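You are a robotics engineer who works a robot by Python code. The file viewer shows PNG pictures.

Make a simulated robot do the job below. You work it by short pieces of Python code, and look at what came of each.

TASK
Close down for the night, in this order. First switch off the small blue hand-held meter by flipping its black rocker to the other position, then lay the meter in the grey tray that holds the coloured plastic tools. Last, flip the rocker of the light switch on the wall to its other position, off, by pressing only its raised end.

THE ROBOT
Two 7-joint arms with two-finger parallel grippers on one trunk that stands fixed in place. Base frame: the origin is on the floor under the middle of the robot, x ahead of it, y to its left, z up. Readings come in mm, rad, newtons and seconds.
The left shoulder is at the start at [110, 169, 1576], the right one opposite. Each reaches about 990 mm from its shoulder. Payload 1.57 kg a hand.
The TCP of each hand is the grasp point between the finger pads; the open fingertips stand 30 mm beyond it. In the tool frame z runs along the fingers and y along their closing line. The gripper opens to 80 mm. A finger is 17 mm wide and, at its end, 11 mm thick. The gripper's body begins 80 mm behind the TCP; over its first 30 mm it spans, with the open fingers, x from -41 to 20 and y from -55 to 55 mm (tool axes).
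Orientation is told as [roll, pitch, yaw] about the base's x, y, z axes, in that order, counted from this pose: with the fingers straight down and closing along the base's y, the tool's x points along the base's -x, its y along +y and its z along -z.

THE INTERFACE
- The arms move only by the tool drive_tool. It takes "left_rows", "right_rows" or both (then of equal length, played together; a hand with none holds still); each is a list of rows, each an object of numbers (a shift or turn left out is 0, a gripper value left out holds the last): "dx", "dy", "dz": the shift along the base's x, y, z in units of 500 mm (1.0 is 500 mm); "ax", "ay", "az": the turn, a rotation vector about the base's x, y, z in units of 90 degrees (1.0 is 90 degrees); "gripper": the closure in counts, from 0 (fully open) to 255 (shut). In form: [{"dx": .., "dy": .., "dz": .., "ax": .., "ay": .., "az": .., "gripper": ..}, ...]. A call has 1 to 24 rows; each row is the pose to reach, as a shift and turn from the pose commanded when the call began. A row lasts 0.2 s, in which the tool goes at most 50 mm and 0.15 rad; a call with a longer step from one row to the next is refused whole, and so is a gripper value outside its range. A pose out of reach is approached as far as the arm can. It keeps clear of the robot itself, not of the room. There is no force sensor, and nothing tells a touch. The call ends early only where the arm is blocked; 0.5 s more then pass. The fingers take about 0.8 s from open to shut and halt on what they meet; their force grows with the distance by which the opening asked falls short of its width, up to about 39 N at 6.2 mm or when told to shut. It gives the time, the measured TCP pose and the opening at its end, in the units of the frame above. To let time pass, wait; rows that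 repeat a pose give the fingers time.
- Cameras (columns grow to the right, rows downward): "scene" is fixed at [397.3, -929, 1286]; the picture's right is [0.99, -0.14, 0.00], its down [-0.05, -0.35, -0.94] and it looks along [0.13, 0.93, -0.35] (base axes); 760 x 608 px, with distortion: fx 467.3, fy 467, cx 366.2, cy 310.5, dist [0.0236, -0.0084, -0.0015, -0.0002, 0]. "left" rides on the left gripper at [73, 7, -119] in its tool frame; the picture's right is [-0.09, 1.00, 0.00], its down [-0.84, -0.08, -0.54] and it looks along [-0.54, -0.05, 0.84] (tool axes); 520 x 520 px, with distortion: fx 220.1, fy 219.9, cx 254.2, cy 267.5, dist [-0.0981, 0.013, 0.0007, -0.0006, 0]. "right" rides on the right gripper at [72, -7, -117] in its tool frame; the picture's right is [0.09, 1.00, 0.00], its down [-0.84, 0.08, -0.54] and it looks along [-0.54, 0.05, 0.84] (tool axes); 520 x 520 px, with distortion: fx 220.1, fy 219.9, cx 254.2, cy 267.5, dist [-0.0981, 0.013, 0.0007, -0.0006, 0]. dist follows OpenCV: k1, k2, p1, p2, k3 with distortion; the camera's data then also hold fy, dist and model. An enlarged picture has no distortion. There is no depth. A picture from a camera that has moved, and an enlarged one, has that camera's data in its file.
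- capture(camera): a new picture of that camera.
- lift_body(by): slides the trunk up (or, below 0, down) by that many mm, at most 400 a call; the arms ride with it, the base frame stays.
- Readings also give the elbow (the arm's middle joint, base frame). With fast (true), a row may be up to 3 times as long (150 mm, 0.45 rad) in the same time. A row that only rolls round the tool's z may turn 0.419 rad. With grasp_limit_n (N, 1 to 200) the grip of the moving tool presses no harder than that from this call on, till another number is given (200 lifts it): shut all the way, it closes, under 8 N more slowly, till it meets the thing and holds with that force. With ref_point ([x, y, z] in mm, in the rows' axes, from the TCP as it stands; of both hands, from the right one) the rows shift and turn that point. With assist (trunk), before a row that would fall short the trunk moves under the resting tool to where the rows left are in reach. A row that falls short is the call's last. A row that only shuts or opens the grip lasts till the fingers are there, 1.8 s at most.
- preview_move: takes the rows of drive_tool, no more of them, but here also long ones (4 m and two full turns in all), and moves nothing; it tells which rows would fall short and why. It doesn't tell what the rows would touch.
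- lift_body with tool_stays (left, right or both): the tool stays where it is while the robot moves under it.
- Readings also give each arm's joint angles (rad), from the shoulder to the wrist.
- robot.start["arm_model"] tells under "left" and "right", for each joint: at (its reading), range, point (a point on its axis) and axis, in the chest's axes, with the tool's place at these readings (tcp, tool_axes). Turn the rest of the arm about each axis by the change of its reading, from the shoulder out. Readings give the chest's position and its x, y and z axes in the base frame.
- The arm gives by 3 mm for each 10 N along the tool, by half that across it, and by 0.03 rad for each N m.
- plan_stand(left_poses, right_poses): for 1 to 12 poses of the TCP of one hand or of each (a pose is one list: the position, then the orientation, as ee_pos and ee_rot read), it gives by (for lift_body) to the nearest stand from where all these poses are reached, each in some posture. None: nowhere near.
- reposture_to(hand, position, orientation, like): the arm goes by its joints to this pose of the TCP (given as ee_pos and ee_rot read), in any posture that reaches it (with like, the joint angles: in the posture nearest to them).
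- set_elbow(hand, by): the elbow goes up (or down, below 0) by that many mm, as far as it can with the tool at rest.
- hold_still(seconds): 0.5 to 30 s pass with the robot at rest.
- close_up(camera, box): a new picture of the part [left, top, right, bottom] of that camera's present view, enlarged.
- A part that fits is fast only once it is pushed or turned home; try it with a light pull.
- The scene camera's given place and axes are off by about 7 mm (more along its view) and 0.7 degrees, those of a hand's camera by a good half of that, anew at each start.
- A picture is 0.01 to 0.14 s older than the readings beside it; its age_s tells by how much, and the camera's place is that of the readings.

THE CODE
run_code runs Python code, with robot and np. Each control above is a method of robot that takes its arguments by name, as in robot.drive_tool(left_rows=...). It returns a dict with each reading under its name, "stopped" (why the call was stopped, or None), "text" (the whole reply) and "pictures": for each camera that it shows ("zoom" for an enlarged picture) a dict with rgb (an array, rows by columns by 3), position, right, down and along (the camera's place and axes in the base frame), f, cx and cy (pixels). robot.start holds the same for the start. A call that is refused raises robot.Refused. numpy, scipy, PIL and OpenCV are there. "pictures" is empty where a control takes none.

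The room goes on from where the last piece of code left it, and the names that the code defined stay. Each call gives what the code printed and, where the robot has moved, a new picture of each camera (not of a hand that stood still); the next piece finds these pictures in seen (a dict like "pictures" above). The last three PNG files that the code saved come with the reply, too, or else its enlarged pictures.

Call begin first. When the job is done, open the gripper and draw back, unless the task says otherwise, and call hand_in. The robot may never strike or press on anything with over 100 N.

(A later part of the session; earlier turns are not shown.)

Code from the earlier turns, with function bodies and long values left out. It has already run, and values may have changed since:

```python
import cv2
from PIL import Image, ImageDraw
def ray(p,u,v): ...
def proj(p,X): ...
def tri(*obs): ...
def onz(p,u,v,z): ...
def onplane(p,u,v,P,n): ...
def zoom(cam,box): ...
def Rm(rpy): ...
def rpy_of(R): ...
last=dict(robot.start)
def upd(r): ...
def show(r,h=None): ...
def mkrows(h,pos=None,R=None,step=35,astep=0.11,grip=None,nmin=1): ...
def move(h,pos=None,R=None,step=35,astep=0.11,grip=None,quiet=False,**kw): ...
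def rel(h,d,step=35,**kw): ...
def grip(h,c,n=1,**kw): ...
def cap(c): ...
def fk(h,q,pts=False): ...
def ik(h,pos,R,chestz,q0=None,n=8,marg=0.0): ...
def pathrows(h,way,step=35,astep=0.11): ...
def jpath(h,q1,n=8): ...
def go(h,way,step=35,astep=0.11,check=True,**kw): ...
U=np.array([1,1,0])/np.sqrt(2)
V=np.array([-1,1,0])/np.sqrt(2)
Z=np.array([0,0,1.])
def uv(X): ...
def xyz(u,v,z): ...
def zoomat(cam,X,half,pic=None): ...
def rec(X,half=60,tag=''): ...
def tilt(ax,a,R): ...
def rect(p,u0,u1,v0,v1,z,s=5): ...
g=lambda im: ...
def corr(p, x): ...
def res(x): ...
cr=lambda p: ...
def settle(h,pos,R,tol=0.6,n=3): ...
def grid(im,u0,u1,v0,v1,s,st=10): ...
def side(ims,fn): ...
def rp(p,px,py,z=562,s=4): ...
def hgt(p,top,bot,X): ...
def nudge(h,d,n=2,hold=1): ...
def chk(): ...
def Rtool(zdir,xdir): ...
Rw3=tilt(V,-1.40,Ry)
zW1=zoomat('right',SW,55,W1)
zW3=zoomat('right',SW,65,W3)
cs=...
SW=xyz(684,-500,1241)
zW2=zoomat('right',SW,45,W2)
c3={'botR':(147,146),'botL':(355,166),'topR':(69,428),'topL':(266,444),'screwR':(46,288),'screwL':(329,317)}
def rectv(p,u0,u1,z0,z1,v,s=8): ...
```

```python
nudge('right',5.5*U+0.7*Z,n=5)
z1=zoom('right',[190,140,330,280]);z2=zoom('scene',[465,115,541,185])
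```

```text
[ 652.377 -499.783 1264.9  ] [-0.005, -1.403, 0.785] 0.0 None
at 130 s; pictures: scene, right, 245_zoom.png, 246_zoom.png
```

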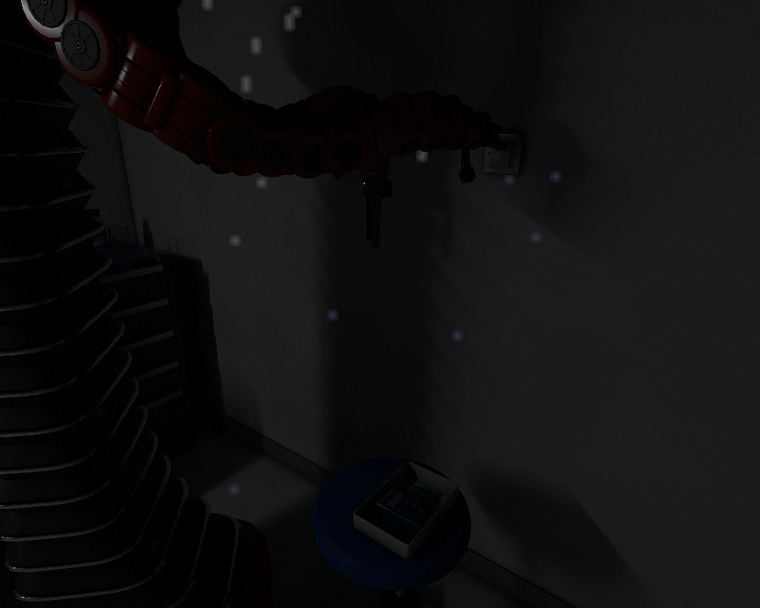

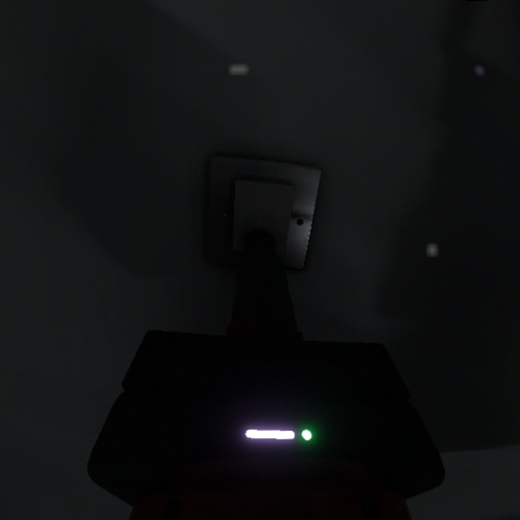

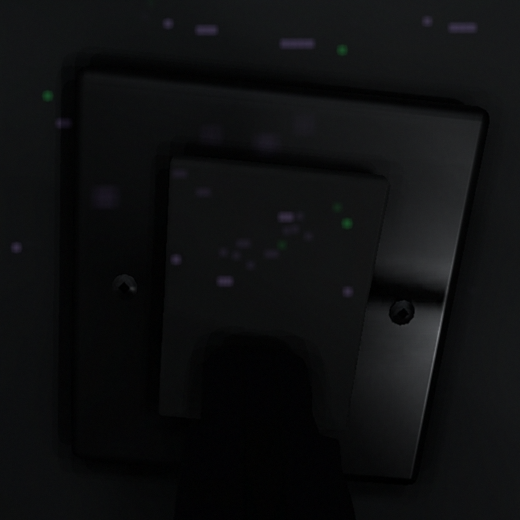

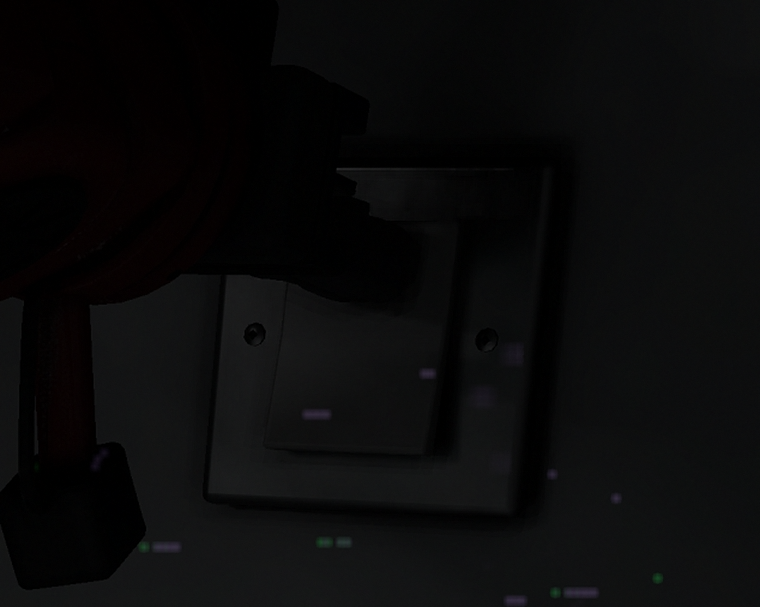

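```python
nudge('right',-30*U,n=4,hold=0)
r=go('right',[(xyz(530,-570,1300),Rw3)],step=25)
grip('right',0,grasp_limit_n=200)
r=upd(robot.hold_still(seconds=3));show(r)
def bright(p,k=0.45):
    a=p['rgb'].astype(float)/255;m=np.percentile(a,98)
    return Image.fromarray((np.clip(a/m,0,1)**k*255).astype(np.uint8))
Wf=cap('right');zWf=zoomat('right',SW,50,Wf)
im=bright(zWf,0.8);d=ImageDraw.Draw(im)
for col,(ut,ub) in [('red',(679.5,686.3)),('lime',(686.3,679.5))]:
    for v in (-521.7,-477.9):
        for u_,z_ in ((ut,1269),(ub,1214)):
            q=proj(cr(zWf),xyz(u_,v,z_))[0];d.ellipse([q[0]-2,q[1]-2,q[0]+2,q[1]+2],fill=col)
im.save('sw_hand.png')
bright(zoom('scene',[465,115,541,185]),0.8).save('sw.png')
bright(zoom('scene',[345,455,465,565])).save('tray.png')
```

```text
[ 622.466 -499.995 1265.5  ] [-0.003, -1.401, 0.784] 0.0 None
right pos [776.7, -29.1, 1300.1] rot [0.001, -1.401, 0.788] open 0.0 q [0.499, 0.239, -0.365, 0.34, 0.548, -0.431, -0.923] elb [424.9, -178.8, 1252.9]
t 133.2 stopped None chest [3.7, 0.2, 1481.0]
right pos [776.2, -29.1, 1299.9] rot [0.011, -1.399, 0.776] open 79.9 q [0.499, 0.239, -0.365, 0.342, 0.546, -0.433, -0.922] elb [424.9, -178.8, 1252.9]
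t 134.6 stopped None chest [3.7, 0.3, 1481.0]
left pos [559.4, 181.3, 1068.8] rot [0.001, 0.001, 0.001] open 80.1 q [0.508, 0.168, -0.639, 0.386, -1.264, -0.688, -0.476] elb [386.4, 90.9, 1289.5]
right pos [776.2, -29.1, 1299.9] rot [0.01, -1.399, 0.776] open 79.9 q [0.499, 0.239, -0.365, 0.342, 0.546, -0.433, -0.922] elb [424.9, -178.8, 1252.9]
t 137.6 stopped None chest [3.7, 0.3, 1481.0]
at 138 s; pictures: scene, right, sw_hand.png, sw.png, tray.png
```

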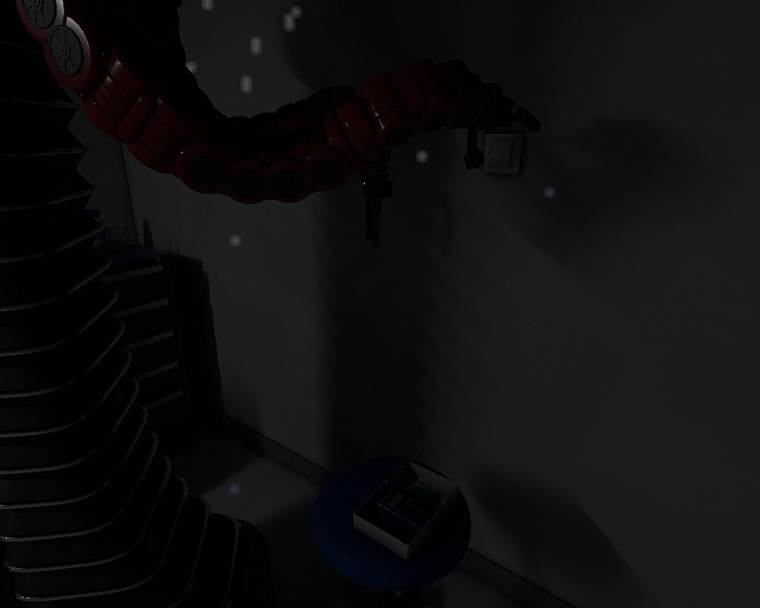

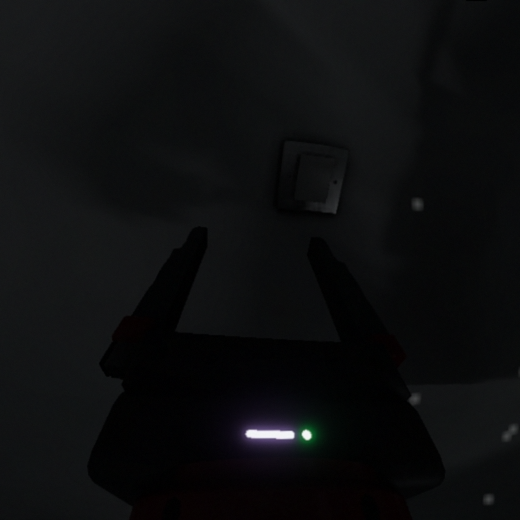

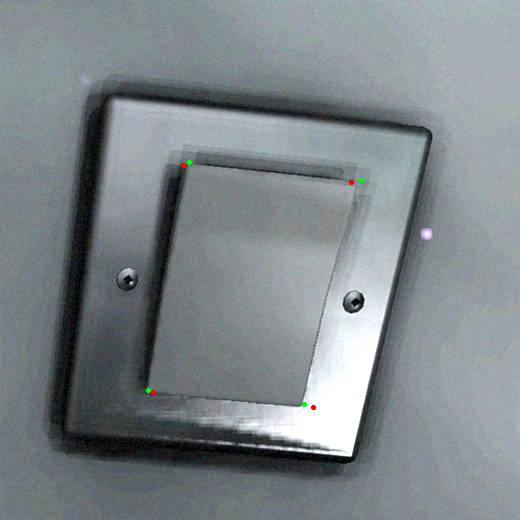

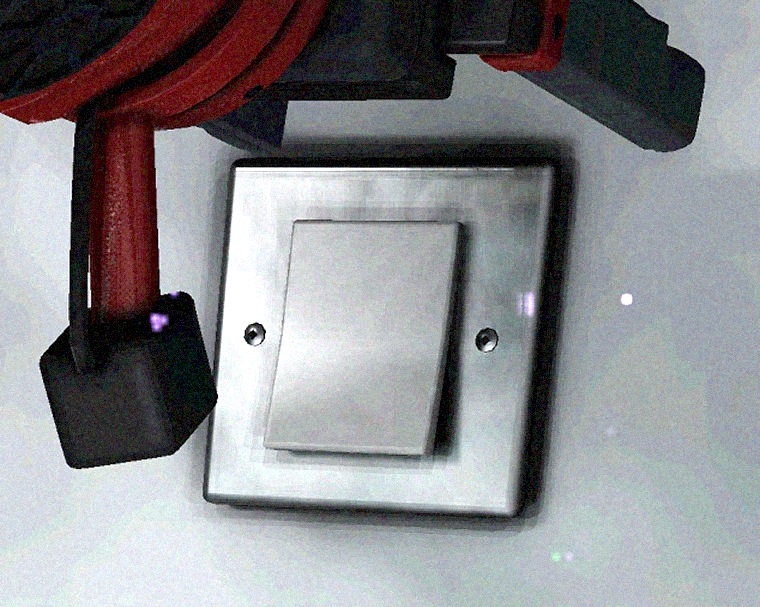

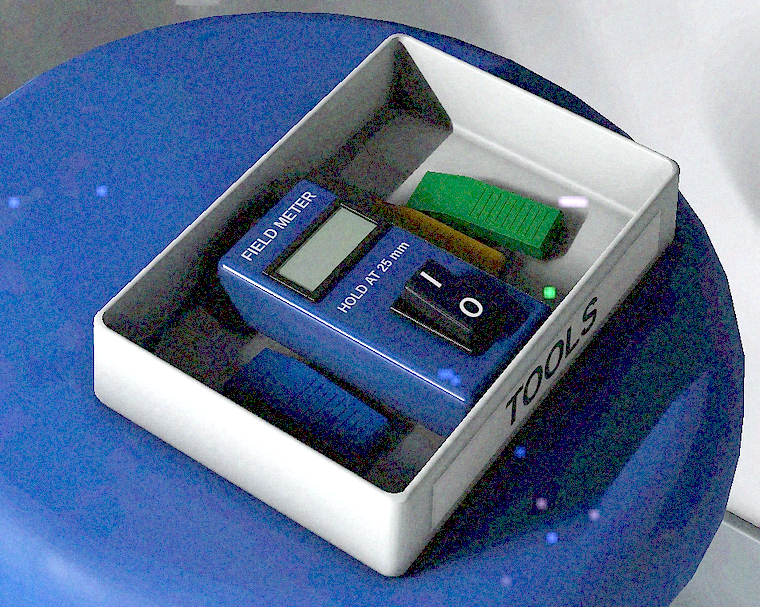

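Request:
hand_in()

```text
Handed in.
```

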